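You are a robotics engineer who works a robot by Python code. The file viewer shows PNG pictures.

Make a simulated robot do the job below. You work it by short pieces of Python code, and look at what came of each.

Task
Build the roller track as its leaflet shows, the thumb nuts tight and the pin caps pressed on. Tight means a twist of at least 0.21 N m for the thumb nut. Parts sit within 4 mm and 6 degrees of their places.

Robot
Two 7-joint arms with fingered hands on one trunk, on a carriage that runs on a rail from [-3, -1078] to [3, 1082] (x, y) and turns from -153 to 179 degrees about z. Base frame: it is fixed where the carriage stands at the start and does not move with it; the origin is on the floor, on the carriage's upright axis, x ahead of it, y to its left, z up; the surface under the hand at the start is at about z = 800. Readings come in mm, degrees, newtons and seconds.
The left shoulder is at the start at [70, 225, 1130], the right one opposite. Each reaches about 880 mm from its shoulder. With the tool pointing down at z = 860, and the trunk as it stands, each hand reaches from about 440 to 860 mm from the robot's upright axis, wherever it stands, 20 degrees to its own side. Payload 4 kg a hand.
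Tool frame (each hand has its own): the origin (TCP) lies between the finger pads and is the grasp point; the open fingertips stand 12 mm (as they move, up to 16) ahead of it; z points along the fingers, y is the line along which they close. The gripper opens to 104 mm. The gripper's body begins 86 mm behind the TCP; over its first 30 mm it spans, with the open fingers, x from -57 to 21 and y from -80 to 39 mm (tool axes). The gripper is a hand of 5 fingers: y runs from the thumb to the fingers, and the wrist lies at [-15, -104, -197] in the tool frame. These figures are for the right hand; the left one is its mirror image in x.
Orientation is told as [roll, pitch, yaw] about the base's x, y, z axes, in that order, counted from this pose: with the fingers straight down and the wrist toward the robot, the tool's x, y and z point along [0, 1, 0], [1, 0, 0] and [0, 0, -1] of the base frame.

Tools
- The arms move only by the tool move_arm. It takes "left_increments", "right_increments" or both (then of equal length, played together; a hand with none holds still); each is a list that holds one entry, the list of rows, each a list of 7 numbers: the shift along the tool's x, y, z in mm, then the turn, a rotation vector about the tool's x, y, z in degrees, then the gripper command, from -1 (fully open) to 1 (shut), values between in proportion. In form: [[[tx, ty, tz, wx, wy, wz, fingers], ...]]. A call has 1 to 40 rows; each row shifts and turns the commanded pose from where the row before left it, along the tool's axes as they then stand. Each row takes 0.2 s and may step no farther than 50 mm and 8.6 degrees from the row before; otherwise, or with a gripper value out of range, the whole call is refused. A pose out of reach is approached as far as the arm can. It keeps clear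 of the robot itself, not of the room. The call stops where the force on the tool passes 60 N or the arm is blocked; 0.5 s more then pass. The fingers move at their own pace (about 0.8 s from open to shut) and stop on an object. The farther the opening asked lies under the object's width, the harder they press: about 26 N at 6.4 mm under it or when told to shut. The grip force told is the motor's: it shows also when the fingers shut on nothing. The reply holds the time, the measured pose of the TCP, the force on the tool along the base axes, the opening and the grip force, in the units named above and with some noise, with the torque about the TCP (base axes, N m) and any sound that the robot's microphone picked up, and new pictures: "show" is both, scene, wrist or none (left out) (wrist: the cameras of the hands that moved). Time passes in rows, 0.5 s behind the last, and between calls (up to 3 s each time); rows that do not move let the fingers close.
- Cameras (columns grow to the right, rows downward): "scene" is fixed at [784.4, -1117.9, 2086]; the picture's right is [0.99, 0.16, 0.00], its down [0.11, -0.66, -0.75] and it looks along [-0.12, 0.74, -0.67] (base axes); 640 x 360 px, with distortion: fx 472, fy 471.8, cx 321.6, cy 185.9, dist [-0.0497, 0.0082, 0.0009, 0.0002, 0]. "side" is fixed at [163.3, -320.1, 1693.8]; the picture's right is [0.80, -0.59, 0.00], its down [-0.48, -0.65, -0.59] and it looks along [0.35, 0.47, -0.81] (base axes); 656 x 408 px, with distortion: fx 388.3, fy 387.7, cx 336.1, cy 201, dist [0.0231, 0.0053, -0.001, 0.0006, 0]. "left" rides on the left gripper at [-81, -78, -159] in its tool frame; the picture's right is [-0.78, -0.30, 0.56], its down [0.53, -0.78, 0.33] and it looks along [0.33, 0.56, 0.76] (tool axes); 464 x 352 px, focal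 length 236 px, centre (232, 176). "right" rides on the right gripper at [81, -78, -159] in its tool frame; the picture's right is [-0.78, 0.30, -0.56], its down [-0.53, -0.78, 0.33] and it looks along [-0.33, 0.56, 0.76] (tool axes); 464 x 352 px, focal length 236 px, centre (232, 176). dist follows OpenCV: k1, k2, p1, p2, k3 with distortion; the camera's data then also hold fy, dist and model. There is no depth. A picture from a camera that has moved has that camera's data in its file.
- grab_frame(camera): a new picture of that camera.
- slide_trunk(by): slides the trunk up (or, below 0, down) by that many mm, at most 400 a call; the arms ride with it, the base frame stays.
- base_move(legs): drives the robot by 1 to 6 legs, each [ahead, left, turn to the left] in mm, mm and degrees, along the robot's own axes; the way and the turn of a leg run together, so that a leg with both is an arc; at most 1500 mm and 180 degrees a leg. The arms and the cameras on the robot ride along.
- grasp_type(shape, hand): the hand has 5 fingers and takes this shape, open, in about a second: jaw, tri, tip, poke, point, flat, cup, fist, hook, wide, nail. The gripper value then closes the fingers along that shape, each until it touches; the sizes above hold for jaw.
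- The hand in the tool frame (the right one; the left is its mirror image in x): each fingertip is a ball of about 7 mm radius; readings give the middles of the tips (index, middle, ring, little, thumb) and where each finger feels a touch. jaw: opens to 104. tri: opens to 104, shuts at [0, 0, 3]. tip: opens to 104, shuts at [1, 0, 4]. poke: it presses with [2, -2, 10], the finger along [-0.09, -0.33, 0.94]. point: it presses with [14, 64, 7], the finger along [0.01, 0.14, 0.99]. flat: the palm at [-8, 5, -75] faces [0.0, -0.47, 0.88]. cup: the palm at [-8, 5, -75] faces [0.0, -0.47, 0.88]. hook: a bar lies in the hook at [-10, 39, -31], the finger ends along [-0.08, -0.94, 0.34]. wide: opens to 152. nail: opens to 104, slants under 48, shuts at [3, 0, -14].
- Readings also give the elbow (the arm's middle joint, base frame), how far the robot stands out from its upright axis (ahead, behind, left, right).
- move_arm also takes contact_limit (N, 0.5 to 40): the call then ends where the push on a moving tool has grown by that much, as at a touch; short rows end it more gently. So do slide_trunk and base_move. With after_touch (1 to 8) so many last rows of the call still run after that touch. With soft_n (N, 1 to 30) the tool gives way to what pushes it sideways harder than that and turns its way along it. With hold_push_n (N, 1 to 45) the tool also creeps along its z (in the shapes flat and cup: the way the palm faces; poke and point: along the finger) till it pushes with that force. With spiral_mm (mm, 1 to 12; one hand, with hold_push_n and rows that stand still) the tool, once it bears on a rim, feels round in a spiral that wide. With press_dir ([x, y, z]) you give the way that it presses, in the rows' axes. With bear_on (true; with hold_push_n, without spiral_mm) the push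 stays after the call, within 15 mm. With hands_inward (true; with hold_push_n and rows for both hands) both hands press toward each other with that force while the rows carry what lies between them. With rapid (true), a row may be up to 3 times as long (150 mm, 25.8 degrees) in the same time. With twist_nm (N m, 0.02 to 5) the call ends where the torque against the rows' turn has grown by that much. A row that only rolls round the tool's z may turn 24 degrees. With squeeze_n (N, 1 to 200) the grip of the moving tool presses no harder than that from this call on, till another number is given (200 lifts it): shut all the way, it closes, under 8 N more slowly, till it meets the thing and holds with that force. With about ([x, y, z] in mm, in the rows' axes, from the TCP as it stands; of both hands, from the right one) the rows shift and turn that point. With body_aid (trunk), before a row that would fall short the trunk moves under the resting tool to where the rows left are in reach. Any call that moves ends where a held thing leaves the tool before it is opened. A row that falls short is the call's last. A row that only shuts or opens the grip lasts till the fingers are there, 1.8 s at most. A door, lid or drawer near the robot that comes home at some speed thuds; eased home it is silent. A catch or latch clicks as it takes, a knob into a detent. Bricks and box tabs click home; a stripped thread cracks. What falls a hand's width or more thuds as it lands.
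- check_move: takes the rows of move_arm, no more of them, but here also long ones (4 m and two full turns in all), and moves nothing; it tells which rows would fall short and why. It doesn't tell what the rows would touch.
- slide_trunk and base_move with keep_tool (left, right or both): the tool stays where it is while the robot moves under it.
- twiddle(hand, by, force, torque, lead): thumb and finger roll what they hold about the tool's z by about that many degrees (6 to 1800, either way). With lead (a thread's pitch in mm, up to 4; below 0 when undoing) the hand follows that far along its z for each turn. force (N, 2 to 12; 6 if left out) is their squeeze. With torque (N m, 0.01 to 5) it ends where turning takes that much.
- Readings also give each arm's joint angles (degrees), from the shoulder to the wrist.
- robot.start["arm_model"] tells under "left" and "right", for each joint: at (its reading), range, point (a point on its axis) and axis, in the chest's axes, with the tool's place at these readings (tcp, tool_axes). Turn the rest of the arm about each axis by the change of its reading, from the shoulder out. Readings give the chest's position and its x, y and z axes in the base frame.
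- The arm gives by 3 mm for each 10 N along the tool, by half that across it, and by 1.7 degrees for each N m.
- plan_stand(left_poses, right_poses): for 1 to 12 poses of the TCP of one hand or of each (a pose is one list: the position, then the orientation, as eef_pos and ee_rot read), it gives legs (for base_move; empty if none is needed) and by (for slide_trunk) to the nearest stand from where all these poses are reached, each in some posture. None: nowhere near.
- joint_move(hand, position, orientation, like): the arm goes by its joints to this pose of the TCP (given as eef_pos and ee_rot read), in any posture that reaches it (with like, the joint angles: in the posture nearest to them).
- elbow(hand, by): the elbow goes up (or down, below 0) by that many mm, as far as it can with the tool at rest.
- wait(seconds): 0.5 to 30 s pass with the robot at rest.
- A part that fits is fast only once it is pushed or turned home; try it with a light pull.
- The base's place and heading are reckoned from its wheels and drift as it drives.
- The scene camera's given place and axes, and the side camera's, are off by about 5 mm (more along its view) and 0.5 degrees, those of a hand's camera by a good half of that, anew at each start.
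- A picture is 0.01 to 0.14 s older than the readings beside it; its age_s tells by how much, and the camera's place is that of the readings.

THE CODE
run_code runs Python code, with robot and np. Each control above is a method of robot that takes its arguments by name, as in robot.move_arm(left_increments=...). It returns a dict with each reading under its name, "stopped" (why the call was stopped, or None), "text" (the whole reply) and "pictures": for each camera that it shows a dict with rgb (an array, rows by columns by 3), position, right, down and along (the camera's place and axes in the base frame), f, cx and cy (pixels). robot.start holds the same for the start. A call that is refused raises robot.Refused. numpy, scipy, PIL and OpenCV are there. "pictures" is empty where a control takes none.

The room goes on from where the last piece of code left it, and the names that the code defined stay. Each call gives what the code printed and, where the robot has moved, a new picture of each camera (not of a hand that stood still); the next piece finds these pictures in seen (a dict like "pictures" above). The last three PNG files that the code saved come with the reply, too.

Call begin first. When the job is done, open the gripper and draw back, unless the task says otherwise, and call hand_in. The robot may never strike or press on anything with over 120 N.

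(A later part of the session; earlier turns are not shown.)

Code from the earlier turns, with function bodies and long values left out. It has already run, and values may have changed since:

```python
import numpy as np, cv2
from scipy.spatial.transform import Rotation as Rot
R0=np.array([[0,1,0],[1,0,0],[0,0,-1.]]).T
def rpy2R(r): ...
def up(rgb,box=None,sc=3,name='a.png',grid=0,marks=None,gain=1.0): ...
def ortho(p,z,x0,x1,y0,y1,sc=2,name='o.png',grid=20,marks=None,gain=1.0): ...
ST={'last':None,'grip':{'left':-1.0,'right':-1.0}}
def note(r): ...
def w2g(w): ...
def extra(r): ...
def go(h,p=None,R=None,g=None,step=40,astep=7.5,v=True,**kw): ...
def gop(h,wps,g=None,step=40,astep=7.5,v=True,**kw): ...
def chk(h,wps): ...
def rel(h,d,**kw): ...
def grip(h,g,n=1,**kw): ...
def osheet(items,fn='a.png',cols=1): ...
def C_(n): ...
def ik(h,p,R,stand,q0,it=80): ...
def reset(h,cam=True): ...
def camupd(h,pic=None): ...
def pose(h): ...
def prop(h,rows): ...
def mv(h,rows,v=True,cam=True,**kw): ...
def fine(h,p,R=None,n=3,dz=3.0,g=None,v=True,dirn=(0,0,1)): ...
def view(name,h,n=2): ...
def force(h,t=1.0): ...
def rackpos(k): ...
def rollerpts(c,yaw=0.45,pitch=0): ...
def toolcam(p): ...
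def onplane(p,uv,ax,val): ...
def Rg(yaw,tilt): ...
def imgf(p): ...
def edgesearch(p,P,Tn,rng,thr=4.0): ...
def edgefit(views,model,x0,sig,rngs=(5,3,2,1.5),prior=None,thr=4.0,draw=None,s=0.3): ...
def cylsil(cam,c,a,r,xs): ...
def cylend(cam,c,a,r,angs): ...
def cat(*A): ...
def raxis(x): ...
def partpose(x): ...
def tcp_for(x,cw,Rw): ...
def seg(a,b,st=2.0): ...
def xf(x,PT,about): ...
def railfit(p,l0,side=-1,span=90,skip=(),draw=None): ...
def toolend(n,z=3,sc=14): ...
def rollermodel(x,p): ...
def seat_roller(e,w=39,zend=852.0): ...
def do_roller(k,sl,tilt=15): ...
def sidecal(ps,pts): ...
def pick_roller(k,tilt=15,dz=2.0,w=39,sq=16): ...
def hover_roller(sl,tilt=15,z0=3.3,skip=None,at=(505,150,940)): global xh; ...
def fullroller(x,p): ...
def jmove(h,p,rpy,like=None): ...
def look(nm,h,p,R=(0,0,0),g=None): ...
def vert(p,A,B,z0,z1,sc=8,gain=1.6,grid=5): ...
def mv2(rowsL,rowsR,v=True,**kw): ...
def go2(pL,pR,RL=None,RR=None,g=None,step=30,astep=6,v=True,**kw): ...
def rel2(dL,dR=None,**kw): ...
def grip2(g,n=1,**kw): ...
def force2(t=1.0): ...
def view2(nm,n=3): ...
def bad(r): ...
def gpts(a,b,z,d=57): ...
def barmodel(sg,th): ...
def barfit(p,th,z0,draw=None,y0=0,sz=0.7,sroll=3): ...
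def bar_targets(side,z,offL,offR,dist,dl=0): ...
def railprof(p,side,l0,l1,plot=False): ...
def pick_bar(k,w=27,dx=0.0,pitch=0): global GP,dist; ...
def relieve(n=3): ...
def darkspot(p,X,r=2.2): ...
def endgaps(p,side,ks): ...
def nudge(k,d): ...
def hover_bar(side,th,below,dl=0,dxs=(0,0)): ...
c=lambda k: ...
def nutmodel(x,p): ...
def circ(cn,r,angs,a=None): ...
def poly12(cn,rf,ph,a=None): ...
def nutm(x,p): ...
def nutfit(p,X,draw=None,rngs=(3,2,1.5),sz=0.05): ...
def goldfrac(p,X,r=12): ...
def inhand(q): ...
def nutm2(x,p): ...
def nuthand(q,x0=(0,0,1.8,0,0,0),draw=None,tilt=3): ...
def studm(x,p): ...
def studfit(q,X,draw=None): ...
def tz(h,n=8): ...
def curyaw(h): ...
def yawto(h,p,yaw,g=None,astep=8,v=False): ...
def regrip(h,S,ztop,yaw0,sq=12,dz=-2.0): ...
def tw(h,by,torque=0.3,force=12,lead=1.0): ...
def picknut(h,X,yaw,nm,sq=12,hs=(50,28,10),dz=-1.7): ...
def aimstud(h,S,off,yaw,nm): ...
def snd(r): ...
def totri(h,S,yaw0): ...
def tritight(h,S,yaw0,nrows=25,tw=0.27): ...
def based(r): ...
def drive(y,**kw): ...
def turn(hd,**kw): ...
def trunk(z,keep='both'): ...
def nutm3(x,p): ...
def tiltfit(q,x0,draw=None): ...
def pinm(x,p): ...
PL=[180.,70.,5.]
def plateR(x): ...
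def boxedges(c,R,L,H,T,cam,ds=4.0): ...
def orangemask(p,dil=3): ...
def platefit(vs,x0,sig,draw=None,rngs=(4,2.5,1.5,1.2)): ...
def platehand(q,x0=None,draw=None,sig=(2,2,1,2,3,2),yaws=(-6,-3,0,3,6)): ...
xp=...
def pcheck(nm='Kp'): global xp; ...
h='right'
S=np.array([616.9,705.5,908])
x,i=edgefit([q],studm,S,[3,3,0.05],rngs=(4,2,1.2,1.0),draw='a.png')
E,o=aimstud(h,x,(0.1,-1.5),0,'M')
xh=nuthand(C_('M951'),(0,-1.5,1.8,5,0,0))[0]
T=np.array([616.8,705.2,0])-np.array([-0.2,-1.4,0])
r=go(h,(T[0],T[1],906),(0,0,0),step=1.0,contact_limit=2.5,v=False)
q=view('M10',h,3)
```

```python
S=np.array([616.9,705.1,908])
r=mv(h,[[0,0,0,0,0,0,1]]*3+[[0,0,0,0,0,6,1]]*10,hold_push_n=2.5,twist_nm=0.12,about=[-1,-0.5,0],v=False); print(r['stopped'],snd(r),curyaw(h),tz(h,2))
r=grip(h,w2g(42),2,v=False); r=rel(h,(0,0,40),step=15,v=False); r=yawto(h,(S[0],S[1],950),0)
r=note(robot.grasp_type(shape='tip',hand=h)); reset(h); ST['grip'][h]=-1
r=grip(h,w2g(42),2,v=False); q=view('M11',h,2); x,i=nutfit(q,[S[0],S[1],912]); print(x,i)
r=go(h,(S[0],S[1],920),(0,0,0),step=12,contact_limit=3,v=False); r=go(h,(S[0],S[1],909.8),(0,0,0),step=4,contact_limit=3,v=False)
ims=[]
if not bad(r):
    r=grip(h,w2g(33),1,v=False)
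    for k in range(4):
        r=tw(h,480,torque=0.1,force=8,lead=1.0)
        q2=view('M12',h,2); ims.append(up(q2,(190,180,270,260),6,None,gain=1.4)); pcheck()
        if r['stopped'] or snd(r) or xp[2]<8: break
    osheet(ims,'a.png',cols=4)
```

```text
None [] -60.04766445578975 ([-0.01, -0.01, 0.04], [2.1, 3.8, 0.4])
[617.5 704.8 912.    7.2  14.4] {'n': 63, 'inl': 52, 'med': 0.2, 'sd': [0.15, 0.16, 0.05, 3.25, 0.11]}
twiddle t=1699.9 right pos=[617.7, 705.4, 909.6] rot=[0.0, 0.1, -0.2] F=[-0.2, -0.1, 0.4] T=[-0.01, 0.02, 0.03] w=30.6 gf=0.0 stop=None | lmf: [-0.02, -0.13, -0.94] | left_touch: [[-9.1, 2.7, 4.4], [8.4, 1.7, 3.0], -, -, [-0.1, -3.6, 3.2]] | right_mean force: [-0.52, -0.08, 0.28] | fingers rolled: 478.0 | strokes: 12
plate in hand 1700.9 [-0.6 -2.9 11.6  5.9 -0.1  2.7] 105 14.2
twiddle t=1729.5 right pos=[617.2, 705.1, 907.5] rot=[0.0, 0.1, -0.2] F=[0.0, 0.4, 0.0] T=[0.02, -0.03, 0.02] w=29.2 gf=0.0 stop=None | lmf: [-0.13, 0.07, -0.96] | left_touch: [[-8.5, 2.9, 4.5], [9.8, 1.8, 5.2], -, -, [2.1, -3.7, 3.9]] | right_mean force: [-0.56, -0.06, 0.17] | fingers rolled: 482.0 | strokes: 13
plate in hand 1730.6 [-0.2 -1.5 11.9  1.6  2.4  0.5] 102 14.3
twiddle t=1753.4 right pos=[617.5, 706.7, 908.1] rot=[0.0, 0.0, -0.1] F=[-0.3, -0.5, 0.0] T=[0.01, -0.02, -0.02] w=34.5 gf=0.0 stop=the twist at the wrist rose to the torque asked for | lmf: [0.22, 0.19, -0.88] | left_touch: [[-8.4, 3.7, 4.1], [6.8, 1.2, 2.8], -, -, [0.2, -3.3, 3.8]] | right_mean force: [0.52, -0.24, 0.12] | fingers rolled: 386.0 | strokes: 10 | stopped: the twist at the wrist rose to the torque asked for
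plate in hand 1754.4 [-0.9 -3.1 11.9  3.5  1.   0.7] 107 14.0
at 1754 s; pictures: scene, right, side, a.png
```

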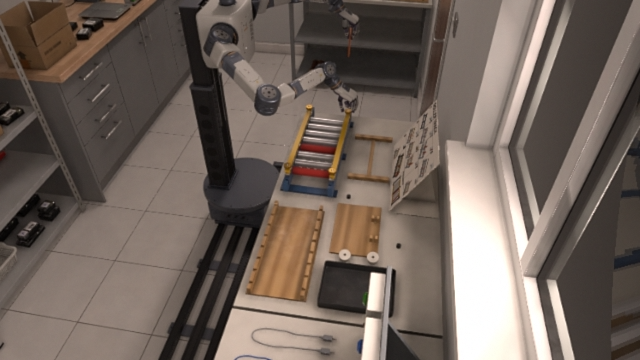

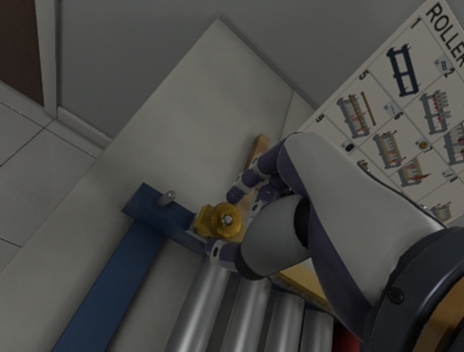

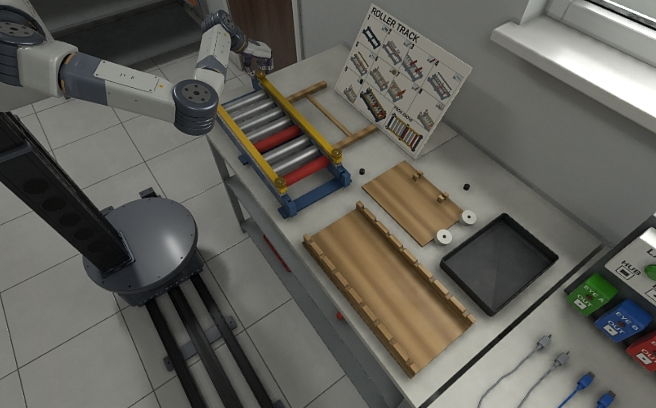

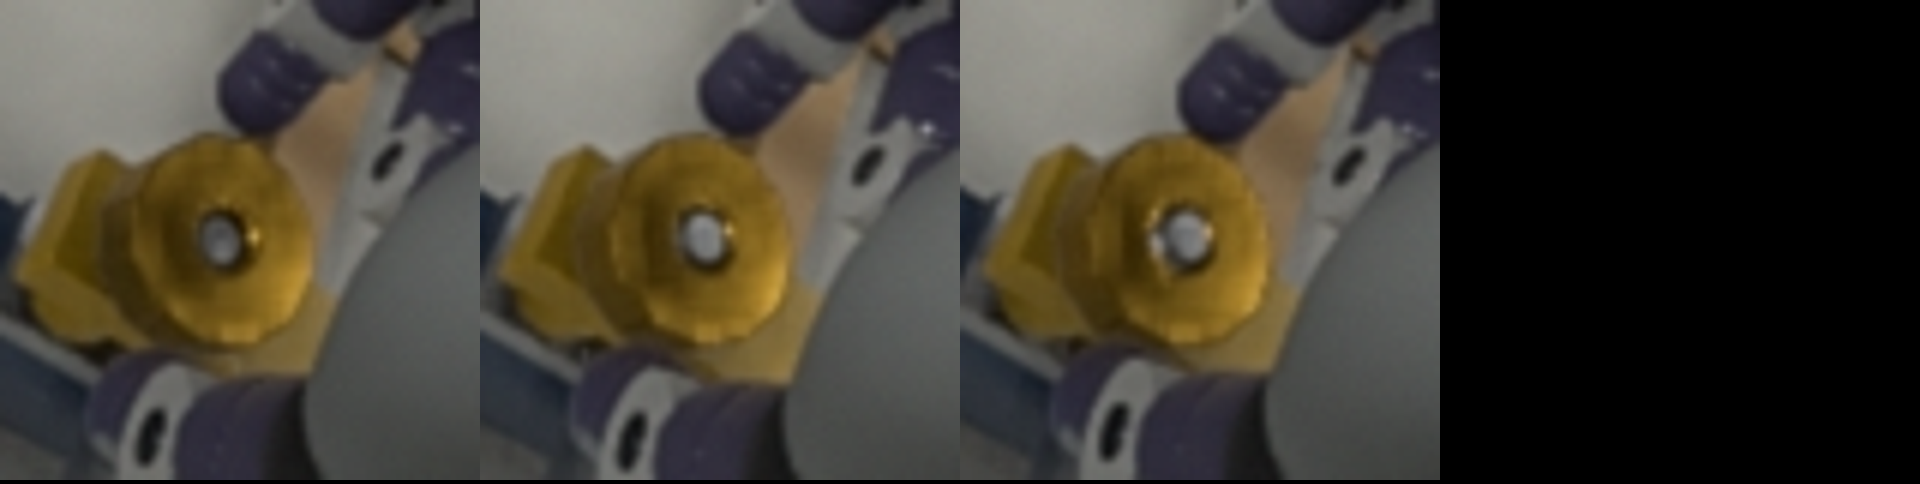

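```python
y=totri(h,S,15); ims=[]; n_ok=0
if y is not None:
    for k in range(4):
        t,qa,qb=tritight(h,S,15,nrows=25 if n_ok==0 else 14,tw=0.27 if n_ok==0 else 0.25); ims+=[qa,qb] if k==0 else [qb]; pcheck()
        n_ok+=t>=0.27
        if n_ok>=2 or t>0.36: break
    osheet([ortho(q,907.6,S[0]-22,S[0]+22,S[1]-22,S[1]+22,9,None,10,gain=1.4) for q in ims],'a.png',cols=5)
```

```text
nut from above [616.2 704.9 907.6  -8.8  14.5] 0.26 47
before [615.5 705.5 907.6   4.5  14.2] 0.23 52
gripped ([0.0, 0.002, 0.055], [-1.3, -0.7, 0.0]) [[7.3, 13.3, 3.8], [-7.1, 12.9, 5.0], None, None, [0.0, -13.9, 3.3]]
turned 47.1 torque ([0.001, -0.015, 0.305], [3.8, 2.3, -0.1]) True [] [618.1 708.6 905.8] [[4.2, 10.4, 2.9], [-7.8, 14.6, 3.5], None, None, [-0.1, -12.7, 2.8]]
after [616.3 705.1 907.6  10.2  14.3] 0.22 52
plate in hand 1787.3 [-0.2 -1.6 12.   2.5  2.4 -0.3] 103 14.4
before [616.2 705.4 907.6  10.2  14.3] 0.29 50
gripped ([0.002, 0.008, 0.045], [-1.6, 1.7, -0.1]) [[5.7, 12.4, 3.5], [-8.8, 14.4, 3.3], None, None, [-0.8, -12.8, 2.7]]
turned 17.6 torque ([-0.015, 0.005, 0.279], [-0.6, -0.1, 0.1]) True [] [614.9 707.6 906. ] [[5.4, 14.4, 4.0], [-7.9, 14.8, 4.1], None, None, [2.2, -12.8, 2.8]]
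after [615.7 705.7 907.6   7.7  14.2] 0.21 51
plate in hand 1804.3 [-0.5 -1.  11.9  1.4  2.6  0.7] 99 13.4
at 1804 s; pictures: scene, right, side, a.png
```

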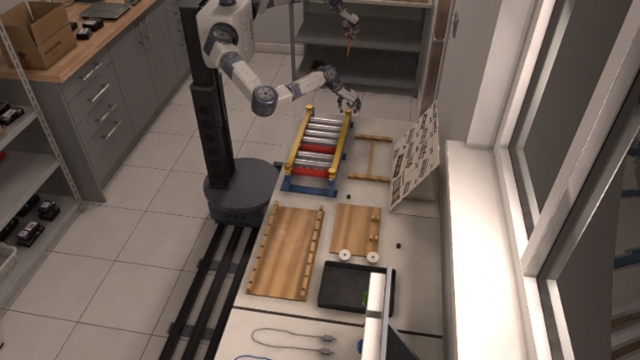

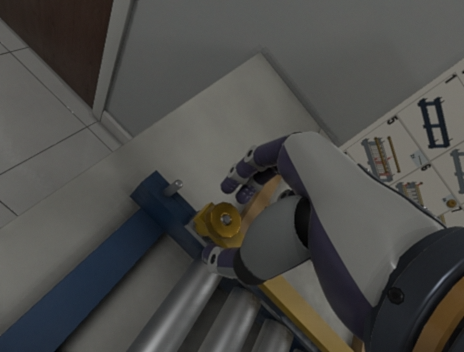

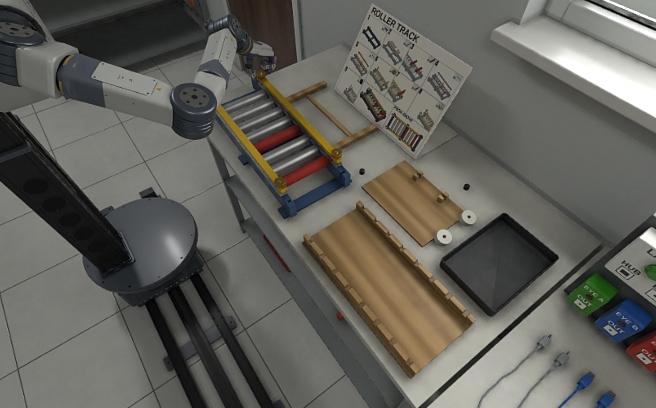

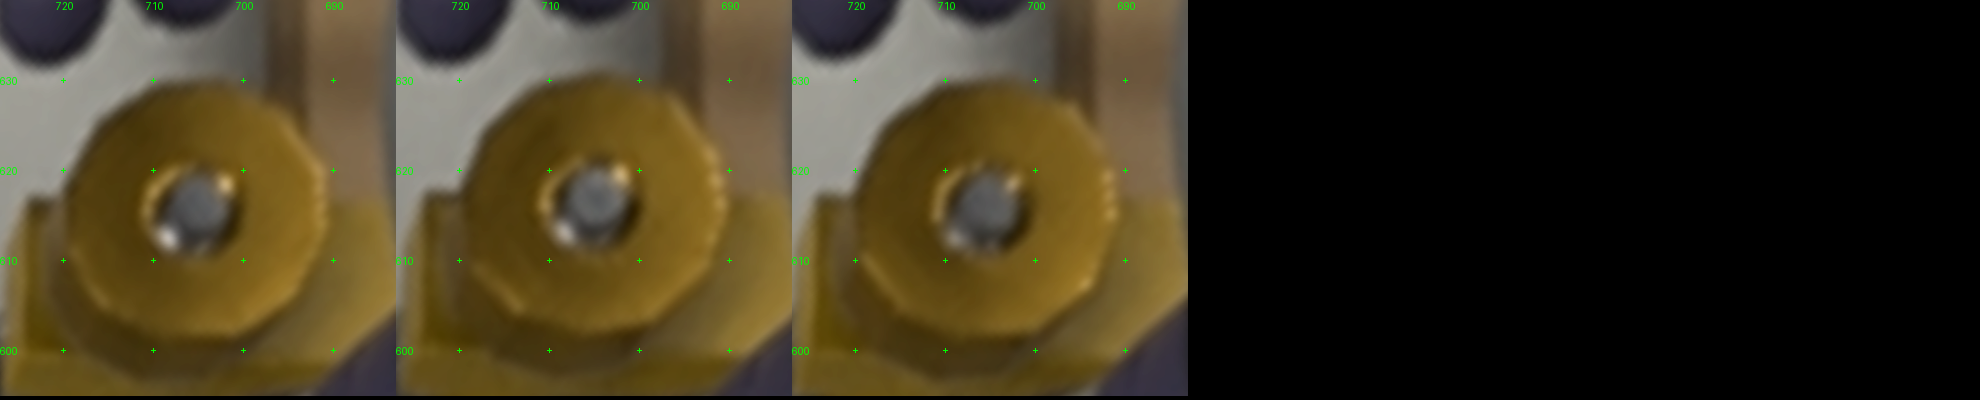

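```python
r=rel('right',(0,0,60),step=15,v=False); r=go('right',(540,540,1030),(0,0,0),step=25,v=False)
r=note(robot.grasp_type(shape='tip',hand='right')); reset('right'); ST['grip']['right']=-1; r=grip('right',w2g(28),2,v=False,squeeze_n=14)
q0=ST['last']['left_joint angles']
for st in [(60,0,1220),(150,0,1220),(0,0,1220)]:
    print(st,[(yw,z,np.round(np.r_[ik('left',(517,241,z),(0,0,yw),st,q0)[1:3]]).tolist()) for yw in(-95,85) for z in(950,890)])
r=drive(100); pcheck()
h='left'
chk(h,[((530,300,1020),(0,0,-45)),((517,241,980),(0,0,-95)),((517,241,885),(0,0,-95))])
```

```text
(60, 0, 1220) [(-95, 950, [0.0, 39.0]), (-95, 890, [0.0, 42.0]), (85, 950, [0.0, 14.0]), (85, 890, [0.0, 12.0])]
(150, 0, 1220) [(-95, 950, [0.0, 43.0]), (-95, 890, [0.0, 46.0]), (85, 950, [0.0, 10.0]), (85, 890, [0.0, 9.0])]
(0, 0, 1220) [(-95, 950, [0.0, 36.0]), (-95, 890, [0.0, 40.0]), (85, 950, [0.0, 12.0]), (85, 890, [0.0, 11.0])]
base [-0.9, 106.7, -1.2] chest z 1219.9 None | L [ 570.4  391.9 1061. ] [ 0.2 -0.3 -0.1] | R [ 531.6 -217.  1028.6] [ 0.2  0.1 -0.8] []
plate in hand 1815.2 [-0.2 -1.1 11.4  1.7  2.7  0.8] 119 14.1
every row is in reach
left fingertips at the last pose, as now bent (base frame): [[509.0, 235.0, 880.0], [529.0, 234.0, 880.0], [544.0, 243.0, 950.0], [555.0, 243.0, 954.0], [521.0, 250.0, 881.0]]
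at 1815 s; pictures: scene, right, left, side
```

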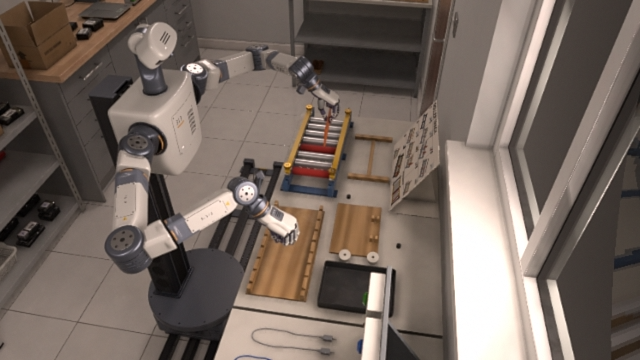

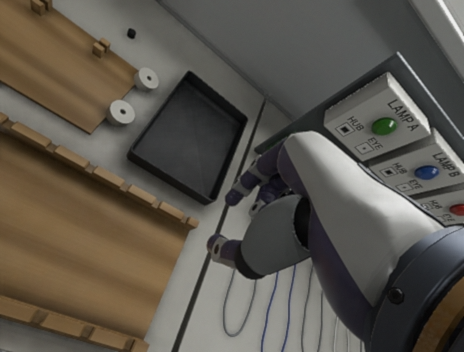

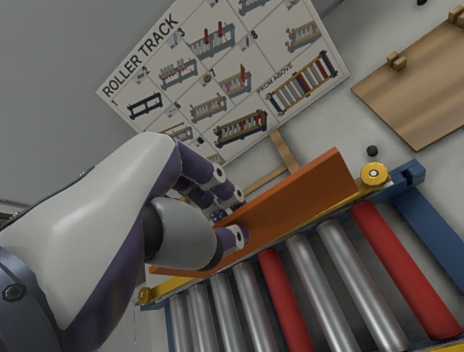

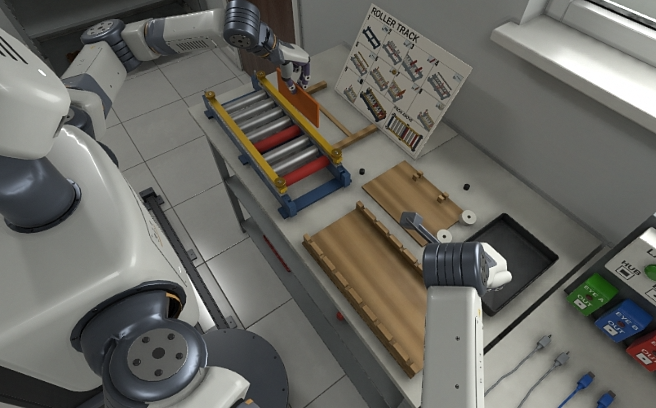

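```python
r=gop(h,[((530,300,1030),(0,0,-45)),((517,232,1000),(0,0,-94))],step=20,astep=5); pcheck()
r=go(h,(517,232,965),(0,0,-91-xp[3]),step=10,contact_limit=3)
chk('right',[((640,-20,980),(0,0,0)),((700,70,910),(0,0,0))])
r=gop('right',[((640,-20,980),(0,0,0)),((700,70,910),(0,0,0))],step=25)
qL,qR=view2('N2',3); pcheck()
osheet([up(qL,None,2,None,gain=1.4),up(qR,None,2,None,gain=1.4)],'a.png',cols=2)
osheet([ortho(qL,860,405,450,218,265,14,None,5,gain=2.2),ortho(qR,860,585,630,215,262,14,None,5,gain=2.2)],'b.png',cols=2)
```

```text
t=1820.1 left pos=[517.6, 233.3, 1000.2] rot=[0.1, -0.2, -94.0] F=[-1.0, -0.4, -0.3] T=[0.01, 0.02, 0.01] w=0.3 gf=13.7 stop=None est [517.4 232.9 999.6] left_touch: [[-7.8, 2.5, 3.8], [12.2, 1.9, 3.0], -, -, [1.5, -4.1, 2.5]]
plate in hand 1820.6 [-0.2 -1.4 11.5  2.2  2.7  1. ] 113 14.1
t=1822.5 left pos=[516.0, 230.3, 965.2] rot=[-0.1, 0.4, -92.9] F=[0.2, 0.6, -0.7] T=[0.0, -0.01, -0.02] w=0.3 gf=13.9 stop=None est [516.7 231.1 964.9] left_touch: [[-8.1, 1.8, 4.6], [11.5, 1.8, 2.9], -, -, [2.4, -3.5, 3.1]]
every row is in reach
right fingertips at the last pose, as now bent (base frame): [[722.0, 72.0, 906.0], [697.0, 62.0, 957.0], [694.0, 46.0, 965.0], [693.0, 35.0, 972.0], [679.0, 71.0, 907.0]]
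t=1826.4 right pos=[701.9, 72.0, 910.2] rot=[0.0, 0.1, 0.1] F=[-0.8, -0.2, -0.5] T=[0.06, 0.02, -0.02] w=28.1 gf=0.0 stop=None est [701.4  71.7 910.2] left_touch: [[-7.9, 1.8, 3.9], [12.0, 1.7, 2.7], -, -, [2.1, -4.0, 3.2]]
plate in hand 1827.9 [-0.4 -1.2 11.8  2.1  2.5  0.9] 118 14.1
at 1828 s; pictures: scene, right, left, side, a.png, b.png
```

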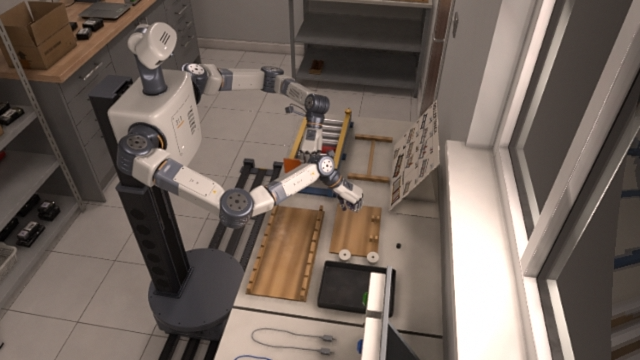

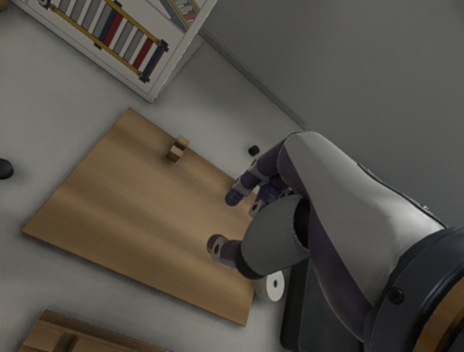

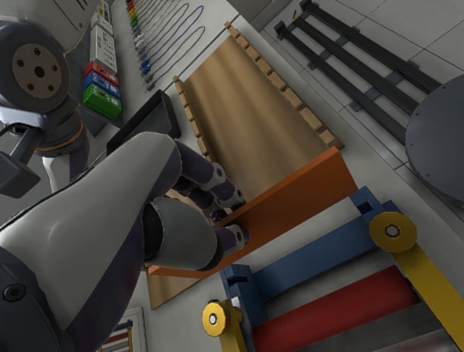

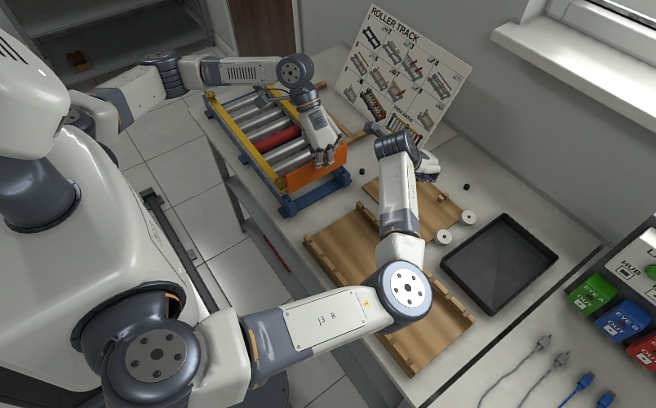

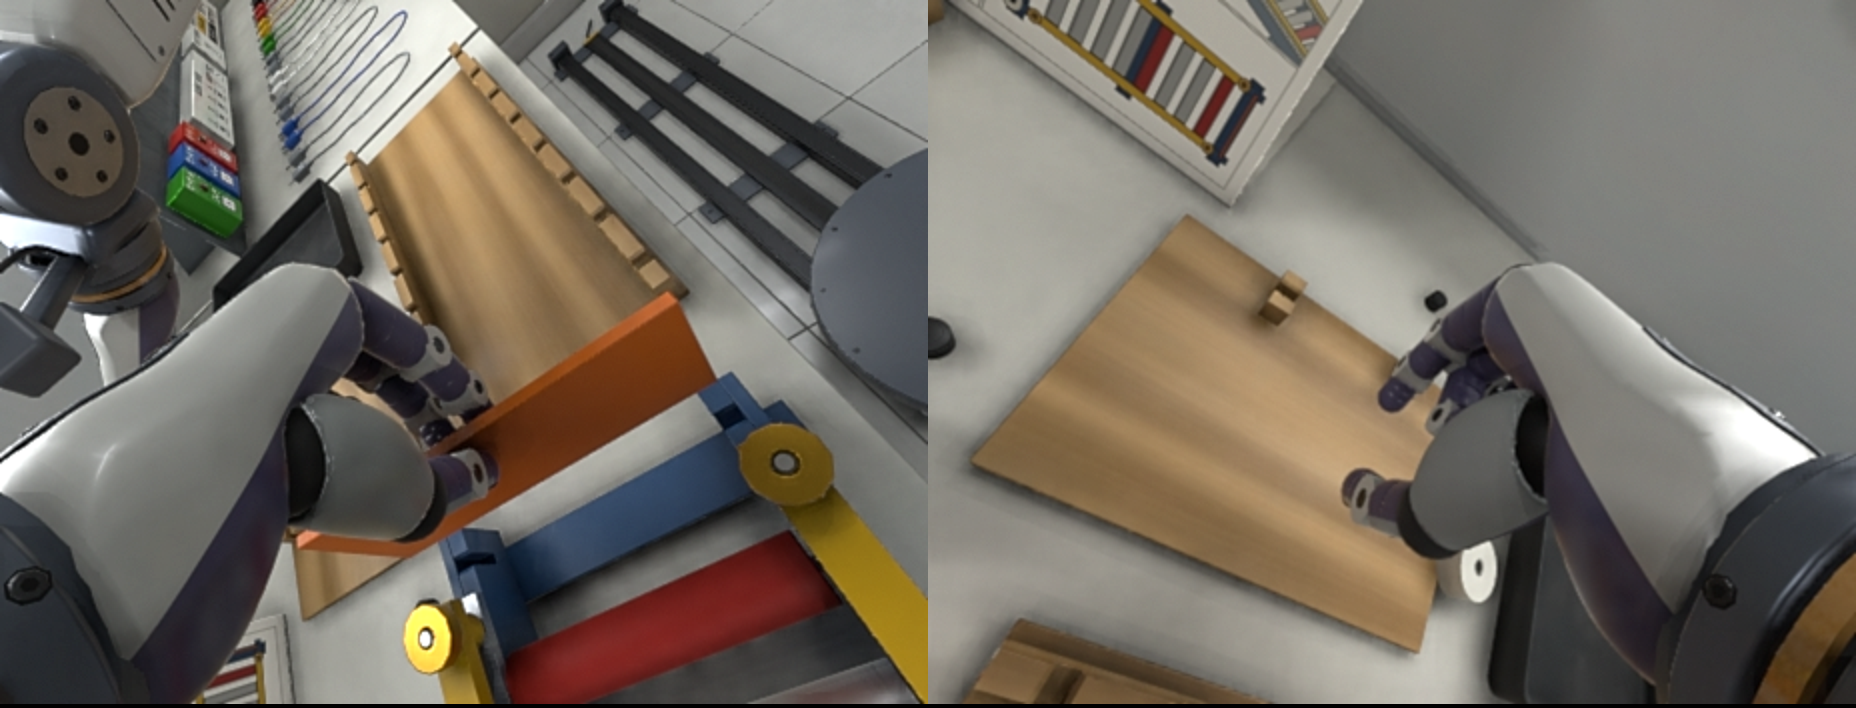

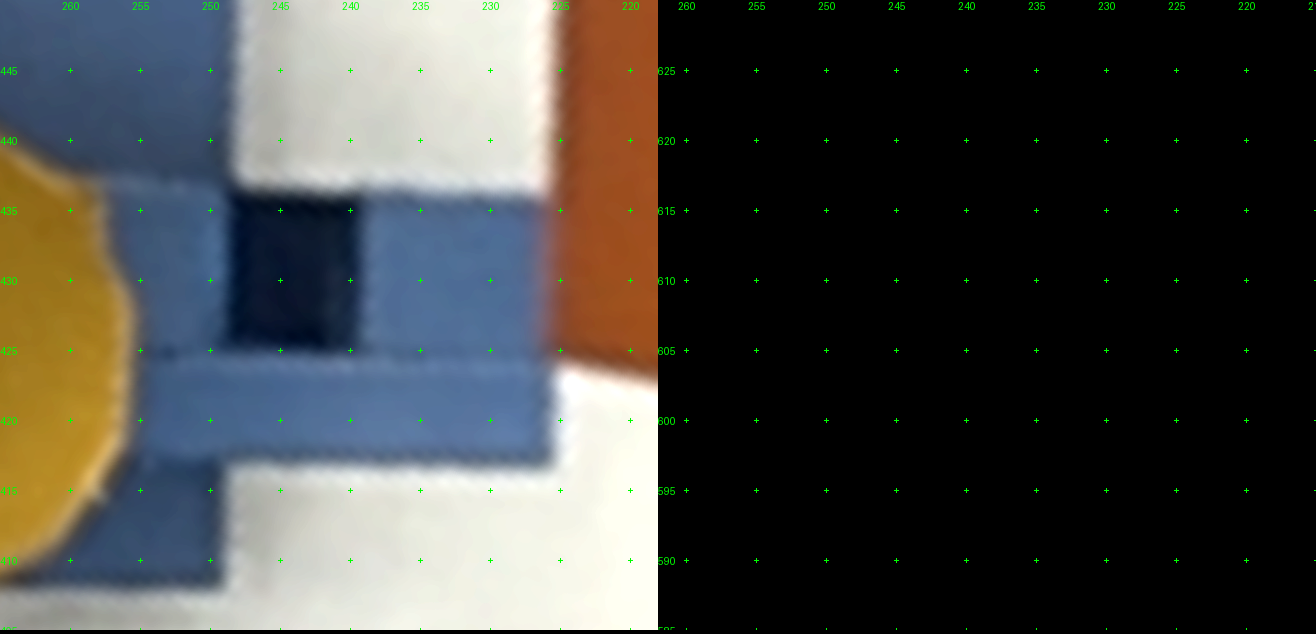

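```python
r=go('right',(660,-40,990),(0,0,0),step=25,v=False)
src='''
def line(a,b,n):
    a=np.array(a,float);b=np.array(b,float); t=(np.arange(n)+.5)/n; d=(b-a)/np.linalg.norm(b-a)
    return a+t[:,None]*(b-a),np.tile(d,(n,1))
def slotm(x,p):
    """x: slot centre x,y, yaw, half width, dist to the end"""
    R=Rot.from_euler('z',x[2],degrees=True).as_matrix(); c=np.array([x[0],x[1],860.]); A=[]
    for s in(-1,1):
        A+=[line((s*81,x[3],0),(s*91,x[3],0),7),line((s*81,-x[3],0),(s*91,-x[3],0),7),line((s*81,-x[4],0),(s*99,-x[4],0),10),line((s*100,-17,0),(s*100,10,0),14),line((s*80,-17,0),(s*80,-6,0),6),line((s*80,6,0),(s*80,11,0),3)]
    P,T=cat(*A); return c+P@R.T,T@R.T
def slotfit(q,x0,draw=None,sig=(2,2,1,.3,.5)):
    d=dict(q); d['mask']=1-orangemask(q,2)
    return edgefit([d],slotm,x0,sig,rngs=(2.5,1.5,1.2),thr=3,draw=draw)
'''
exec(src); open('lib6.py','a').write(src)
np.set_printoptions(precision=2)
xs,i=slotfit(qL,[516.8,242.2,-1.14,5,18.7],'a.png'); print(xs,i)
print(nutfit(qL,[427.3,278.5,907.6])[0],nutfit(qL,[607.3,275,907.6])[0])
osheet([ortho(qL,860,405,450,218,265,14,None,5,gain=2.2),ortho(qL,860,585,630,215,262,14,None,5,gain=2.2)],'b.png',cols=2)
```

```text
[516.59 242.21  -1.17   4.83  18.78] {'n': 73, 'inl': 72, 'med': 0.12, 'sd': [0.14, 0.13, 0.08, 0.12, 0.31]}
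[427.51 280.18 907.6   -3.81  14.63] [606.28 275.9  907.6    0.65  14.04]
at 1829 s; pictures: scene, right, side, a.png, b.png
```

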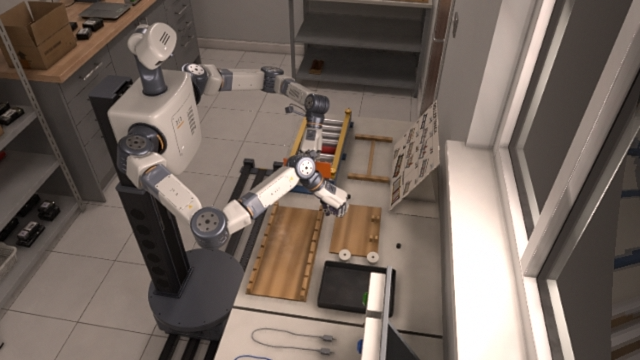

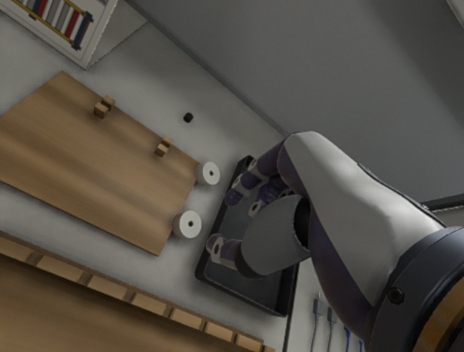

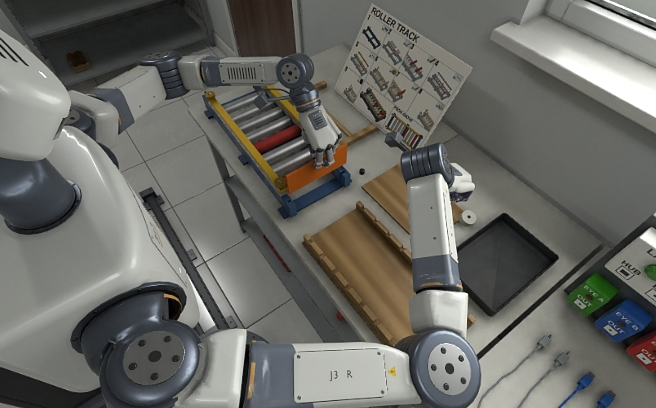

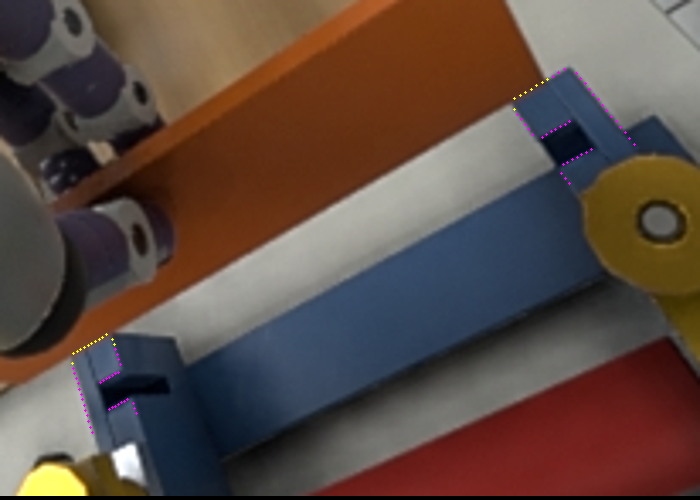

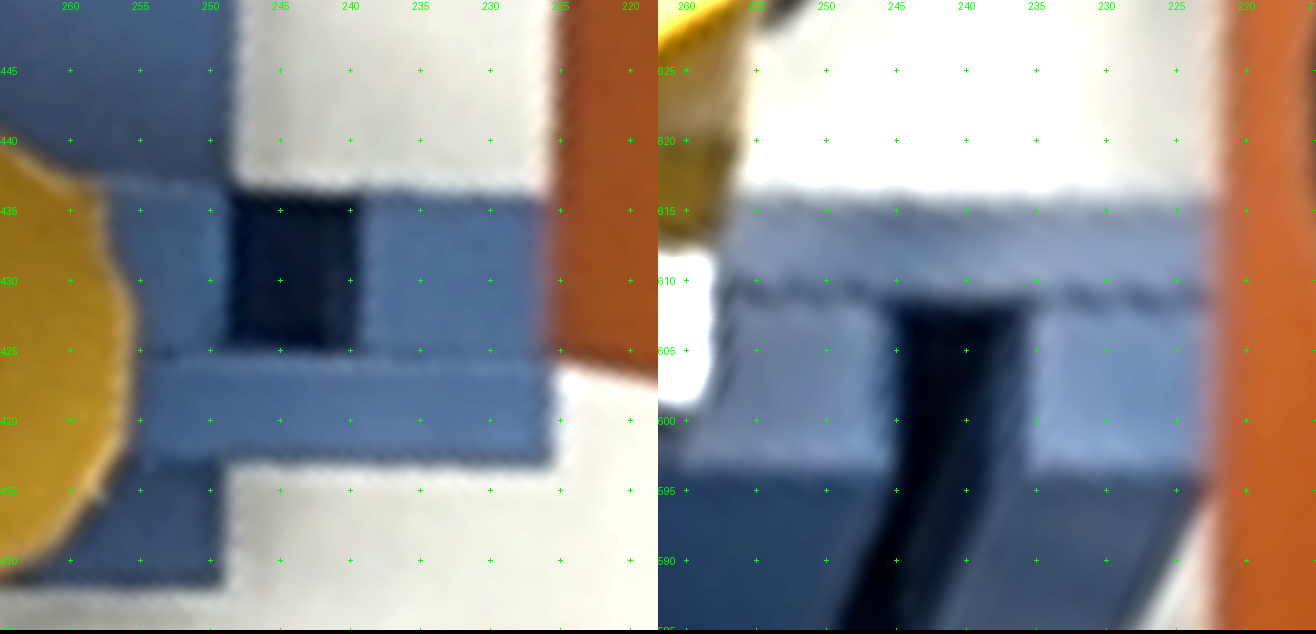

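```python
src='''
def plate_target(xp,xs,zb):
    Rp=plateR(xp); Rh=Rot.from_euler('z',xs[2]-90,degrees=True).as_matrix()@Rp.T
    return np.array([xs[0],xs[1],zb])-Rh@(xp[:3]+Rp@np.array([0,0,-PL[1]])),Rh@R0
def plate_world(q,xp):
    Rh=rpy2R(q['rot'])@R0.T; R=Rh@plateR(xp); c=q['tcp']+Rh@xp[:3]
    return [c+R@np.array([0,s*90,-PL[1]]) for s in(-1,1)],c,Rot.from_matrix(R).as_euler('ZYX',degrees=True)
def plate_err(q,xp,xs):
    (a,b),c,e=plate_world(q,xp); R=Rot.from_euler('z',xs[2],degrees=True).as_matrix(); o=np.array([xs[0],xs[1],860])
    return R.T@(a-o)-[-90,0,0],R.T@(b-o)-[90,0,0],e
'''
exec(src); open('lib6.py','a').write(src)
np.set_printoptions(precision=1)
for zb in(885,868,864):
    p,R=plate_target(xp,xs,zb); r=go(h,p,R,step=6,astep=2,contact_limit=2.5,v=False)
    if bad(r): print(r['stopped'],extra(r)); break
    q=view('N3',h,2); xp,i=platehand(q,xp,yaws=(-4,0,4)); xn,i2=slotfit(q,xs,sig=(2,2,.2,.1,.1))
    print(zb,'plate',xp,i['inl'],'slot',xn,i2['inl'],i2['med'],'err',plate_err(q,xp,xn))
    if i2['inl']>25: xs[:2]=0.4*xs[:2]+0.6*xn[:2]
up(q,(130,120,420,330),5,'a.png',gain=1.8)
```

```text
885 plate [-0.4 -1.2 11.8  2.1  2.6  0.9] 113 slot [515.5 241.9  -1.2   4.8  18.8] 39 0.06 err (array([ 1.7,  0.7, 24.1]), array([ 1.7,  0.1, 24.4]), array([-91.3,  -0.2,   0.1]))
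868 plate [-0.4 -1.2 11.8  2.1  2.6  0.8] 110 slot [516.4 242.4  -1.1   4.8  18.8] 29 0.16 err (array([ 0.1, -0.2,  8. ]), array([ 0.1, -0.2,  7.9]), array([-91.1,   0.2,  -0. ]))
864 plate [-0.6 -1.3 11.4 -1.5  1.9 -0.3] 97 slot [516.3 242.5  -1.1   4.8  18.8] 42 0.21 err (array([-1.2,  5. ,  5.3]), array([-1.6, -6.5,  2.1]), array([-94.7,  -0.7,  -1. ]))
at 1834 s; pictures: scene, left, side, a.png
```

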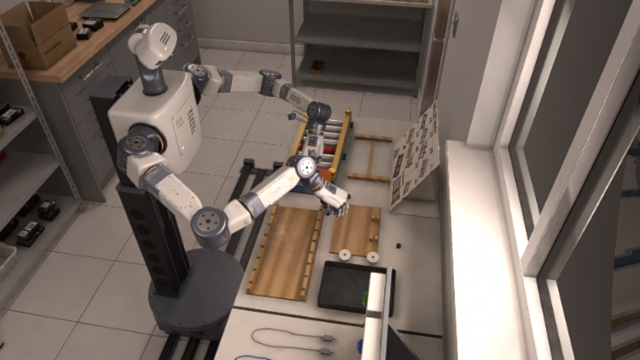

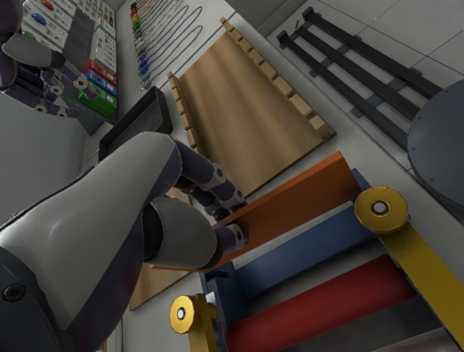

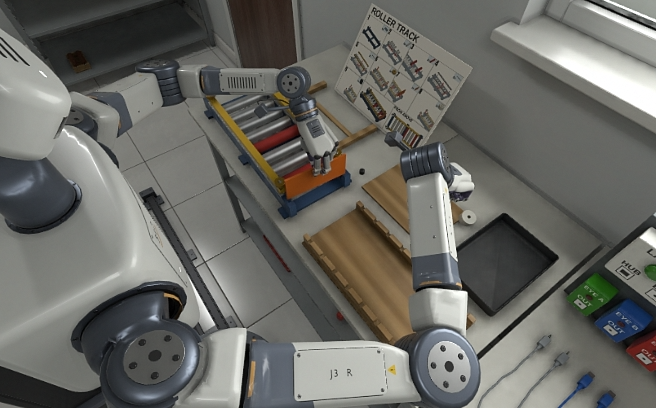

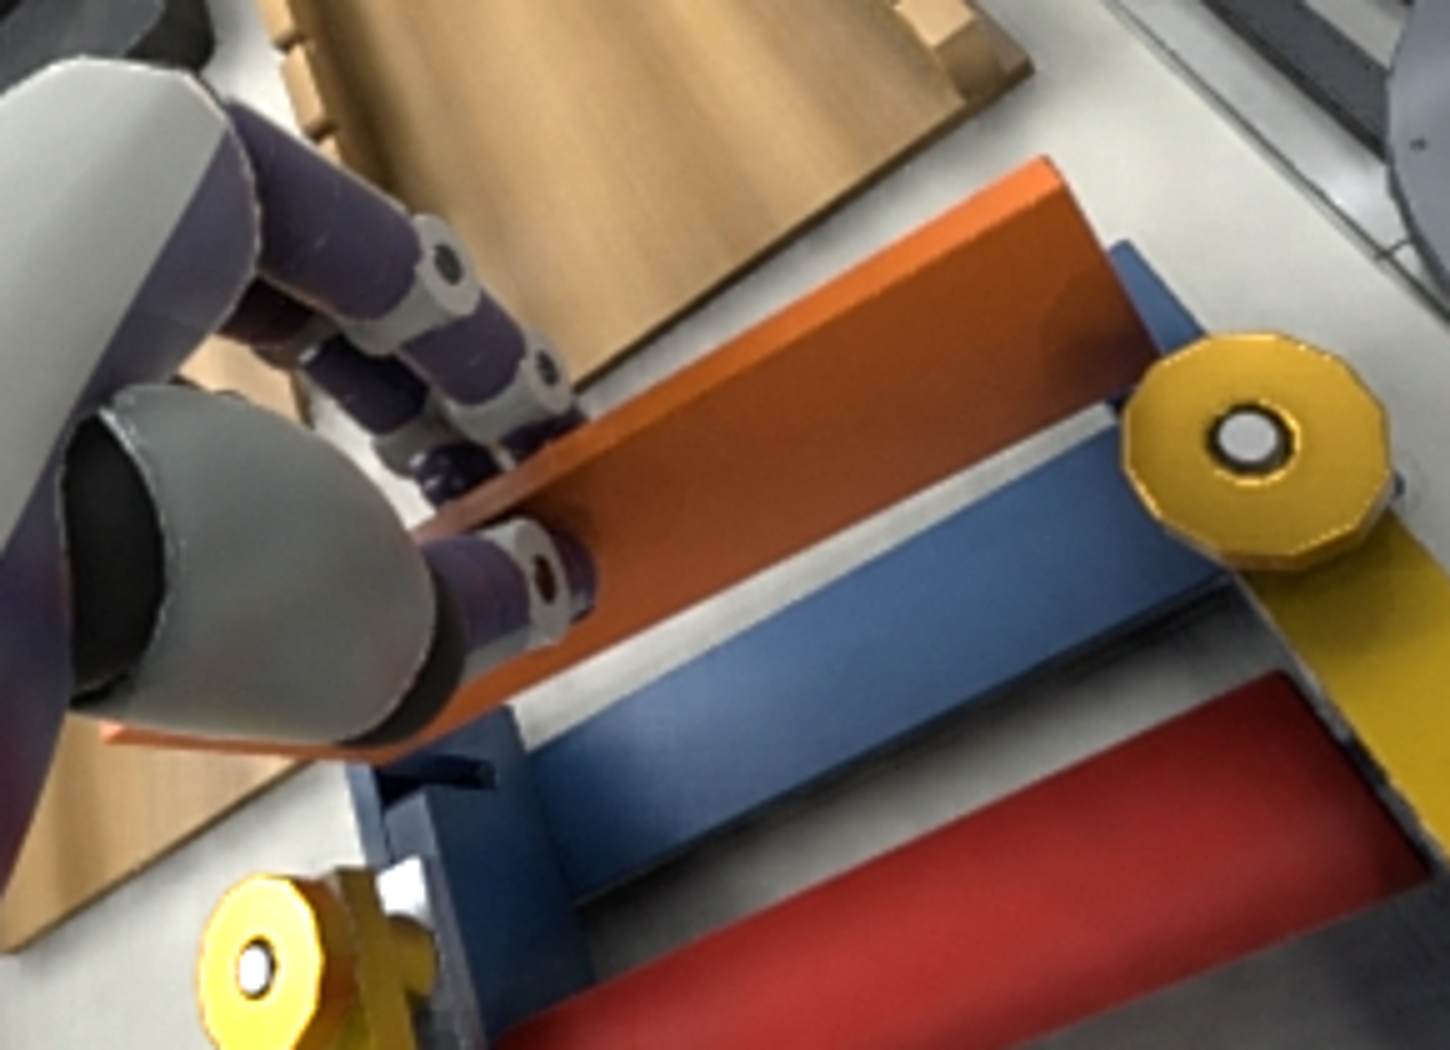

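```python
done=False
for k in range(10):
    q=view('N4',h,2); xp,i=platehand(q,xp,yaws=(-4,0,4)); xn,i2=slotfit(q,xs,sig=(1,1,.2,.1,.1))
    ea,eb,e=plate_err(q,xp,0.5*(xs+xn)); print(k,ST['last']['time_s'],'plate',xp,i['inl'],'slot',xn[:2],i2['inl'],'err',ea,eb,e)
    if max(abs(ea[1]),abs(eb[1]))<1.0 and abs(ea[0])<1.0 and min(ea[2],eb[2])>1:
        r=rel(h,(0,0,-13),step=2.6,contact_limit=3); done=True; break
    p,R=plate_target(xp,xs,864); r=go(h,p,R,step=4,astep=2,v=False)
q=view('N5',h,2); xp,i=platehand(q,xp,yaws=(-4,0,4),sig=(2,2,2,2,3,3)); print(done,xp,i['inl'],plate_err(q,xp,xs),force(h))
up(q,(130,120,420,330),5,'a.png',gain=1.8)
```

```text
0 1834.8 plate [-0.6 -1.3 11.3 -1.5  1.9 -0.3] 98 slot [516.3 242.6] 32 err [-1.2  4.8  5.1] [-1.5 -6.5  2.1] [-94.7  -0.7  -1. ]
1 1836.2 plate [-0.1 -1.9 11.2  1.5  2.   2. ] 111 slot [517.6 242.6] 26 err [ 1.5 -5.1  1.1] [1.1 4.3 7.4] [-88.2   0.1   2. ]
2 1837.6 plate [-0.  -2.  11.1  1.6  2.   2.2] 109 slot [517.3 242.3] 20 err [-0.4 -0.1  3.9] [-0.4 -0.4  4.5] [-91.3  -0.2   0.2]
t=1839.1 left pos=[518.1, 240.3, 912.3] rot=[-1.9, -2.4, -92.7] F=[-0.5, 0.0, -1.4] T=[-0.01, 0.01, -0.05] w=0.0 gf=14.2 stop=None est [517.8 241.5 913.8] left_touch: [[-6.8, 2.5, 3.5], [10.6, 1.7, 3.2], -, -, [2.6, -4.2, 4.0]]
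True [-0.  -2.  11.1  1.6  2.1  2.3] 106 (array([ 0.5, -0.5, -9.7]), array([ 0.5, -0.5, -8.4]), array([-91.2,  -0.2,   0.4])) [ 0.   0.2 -0.5]
at 1841 s; pictures: scene, left, side, a.png
```

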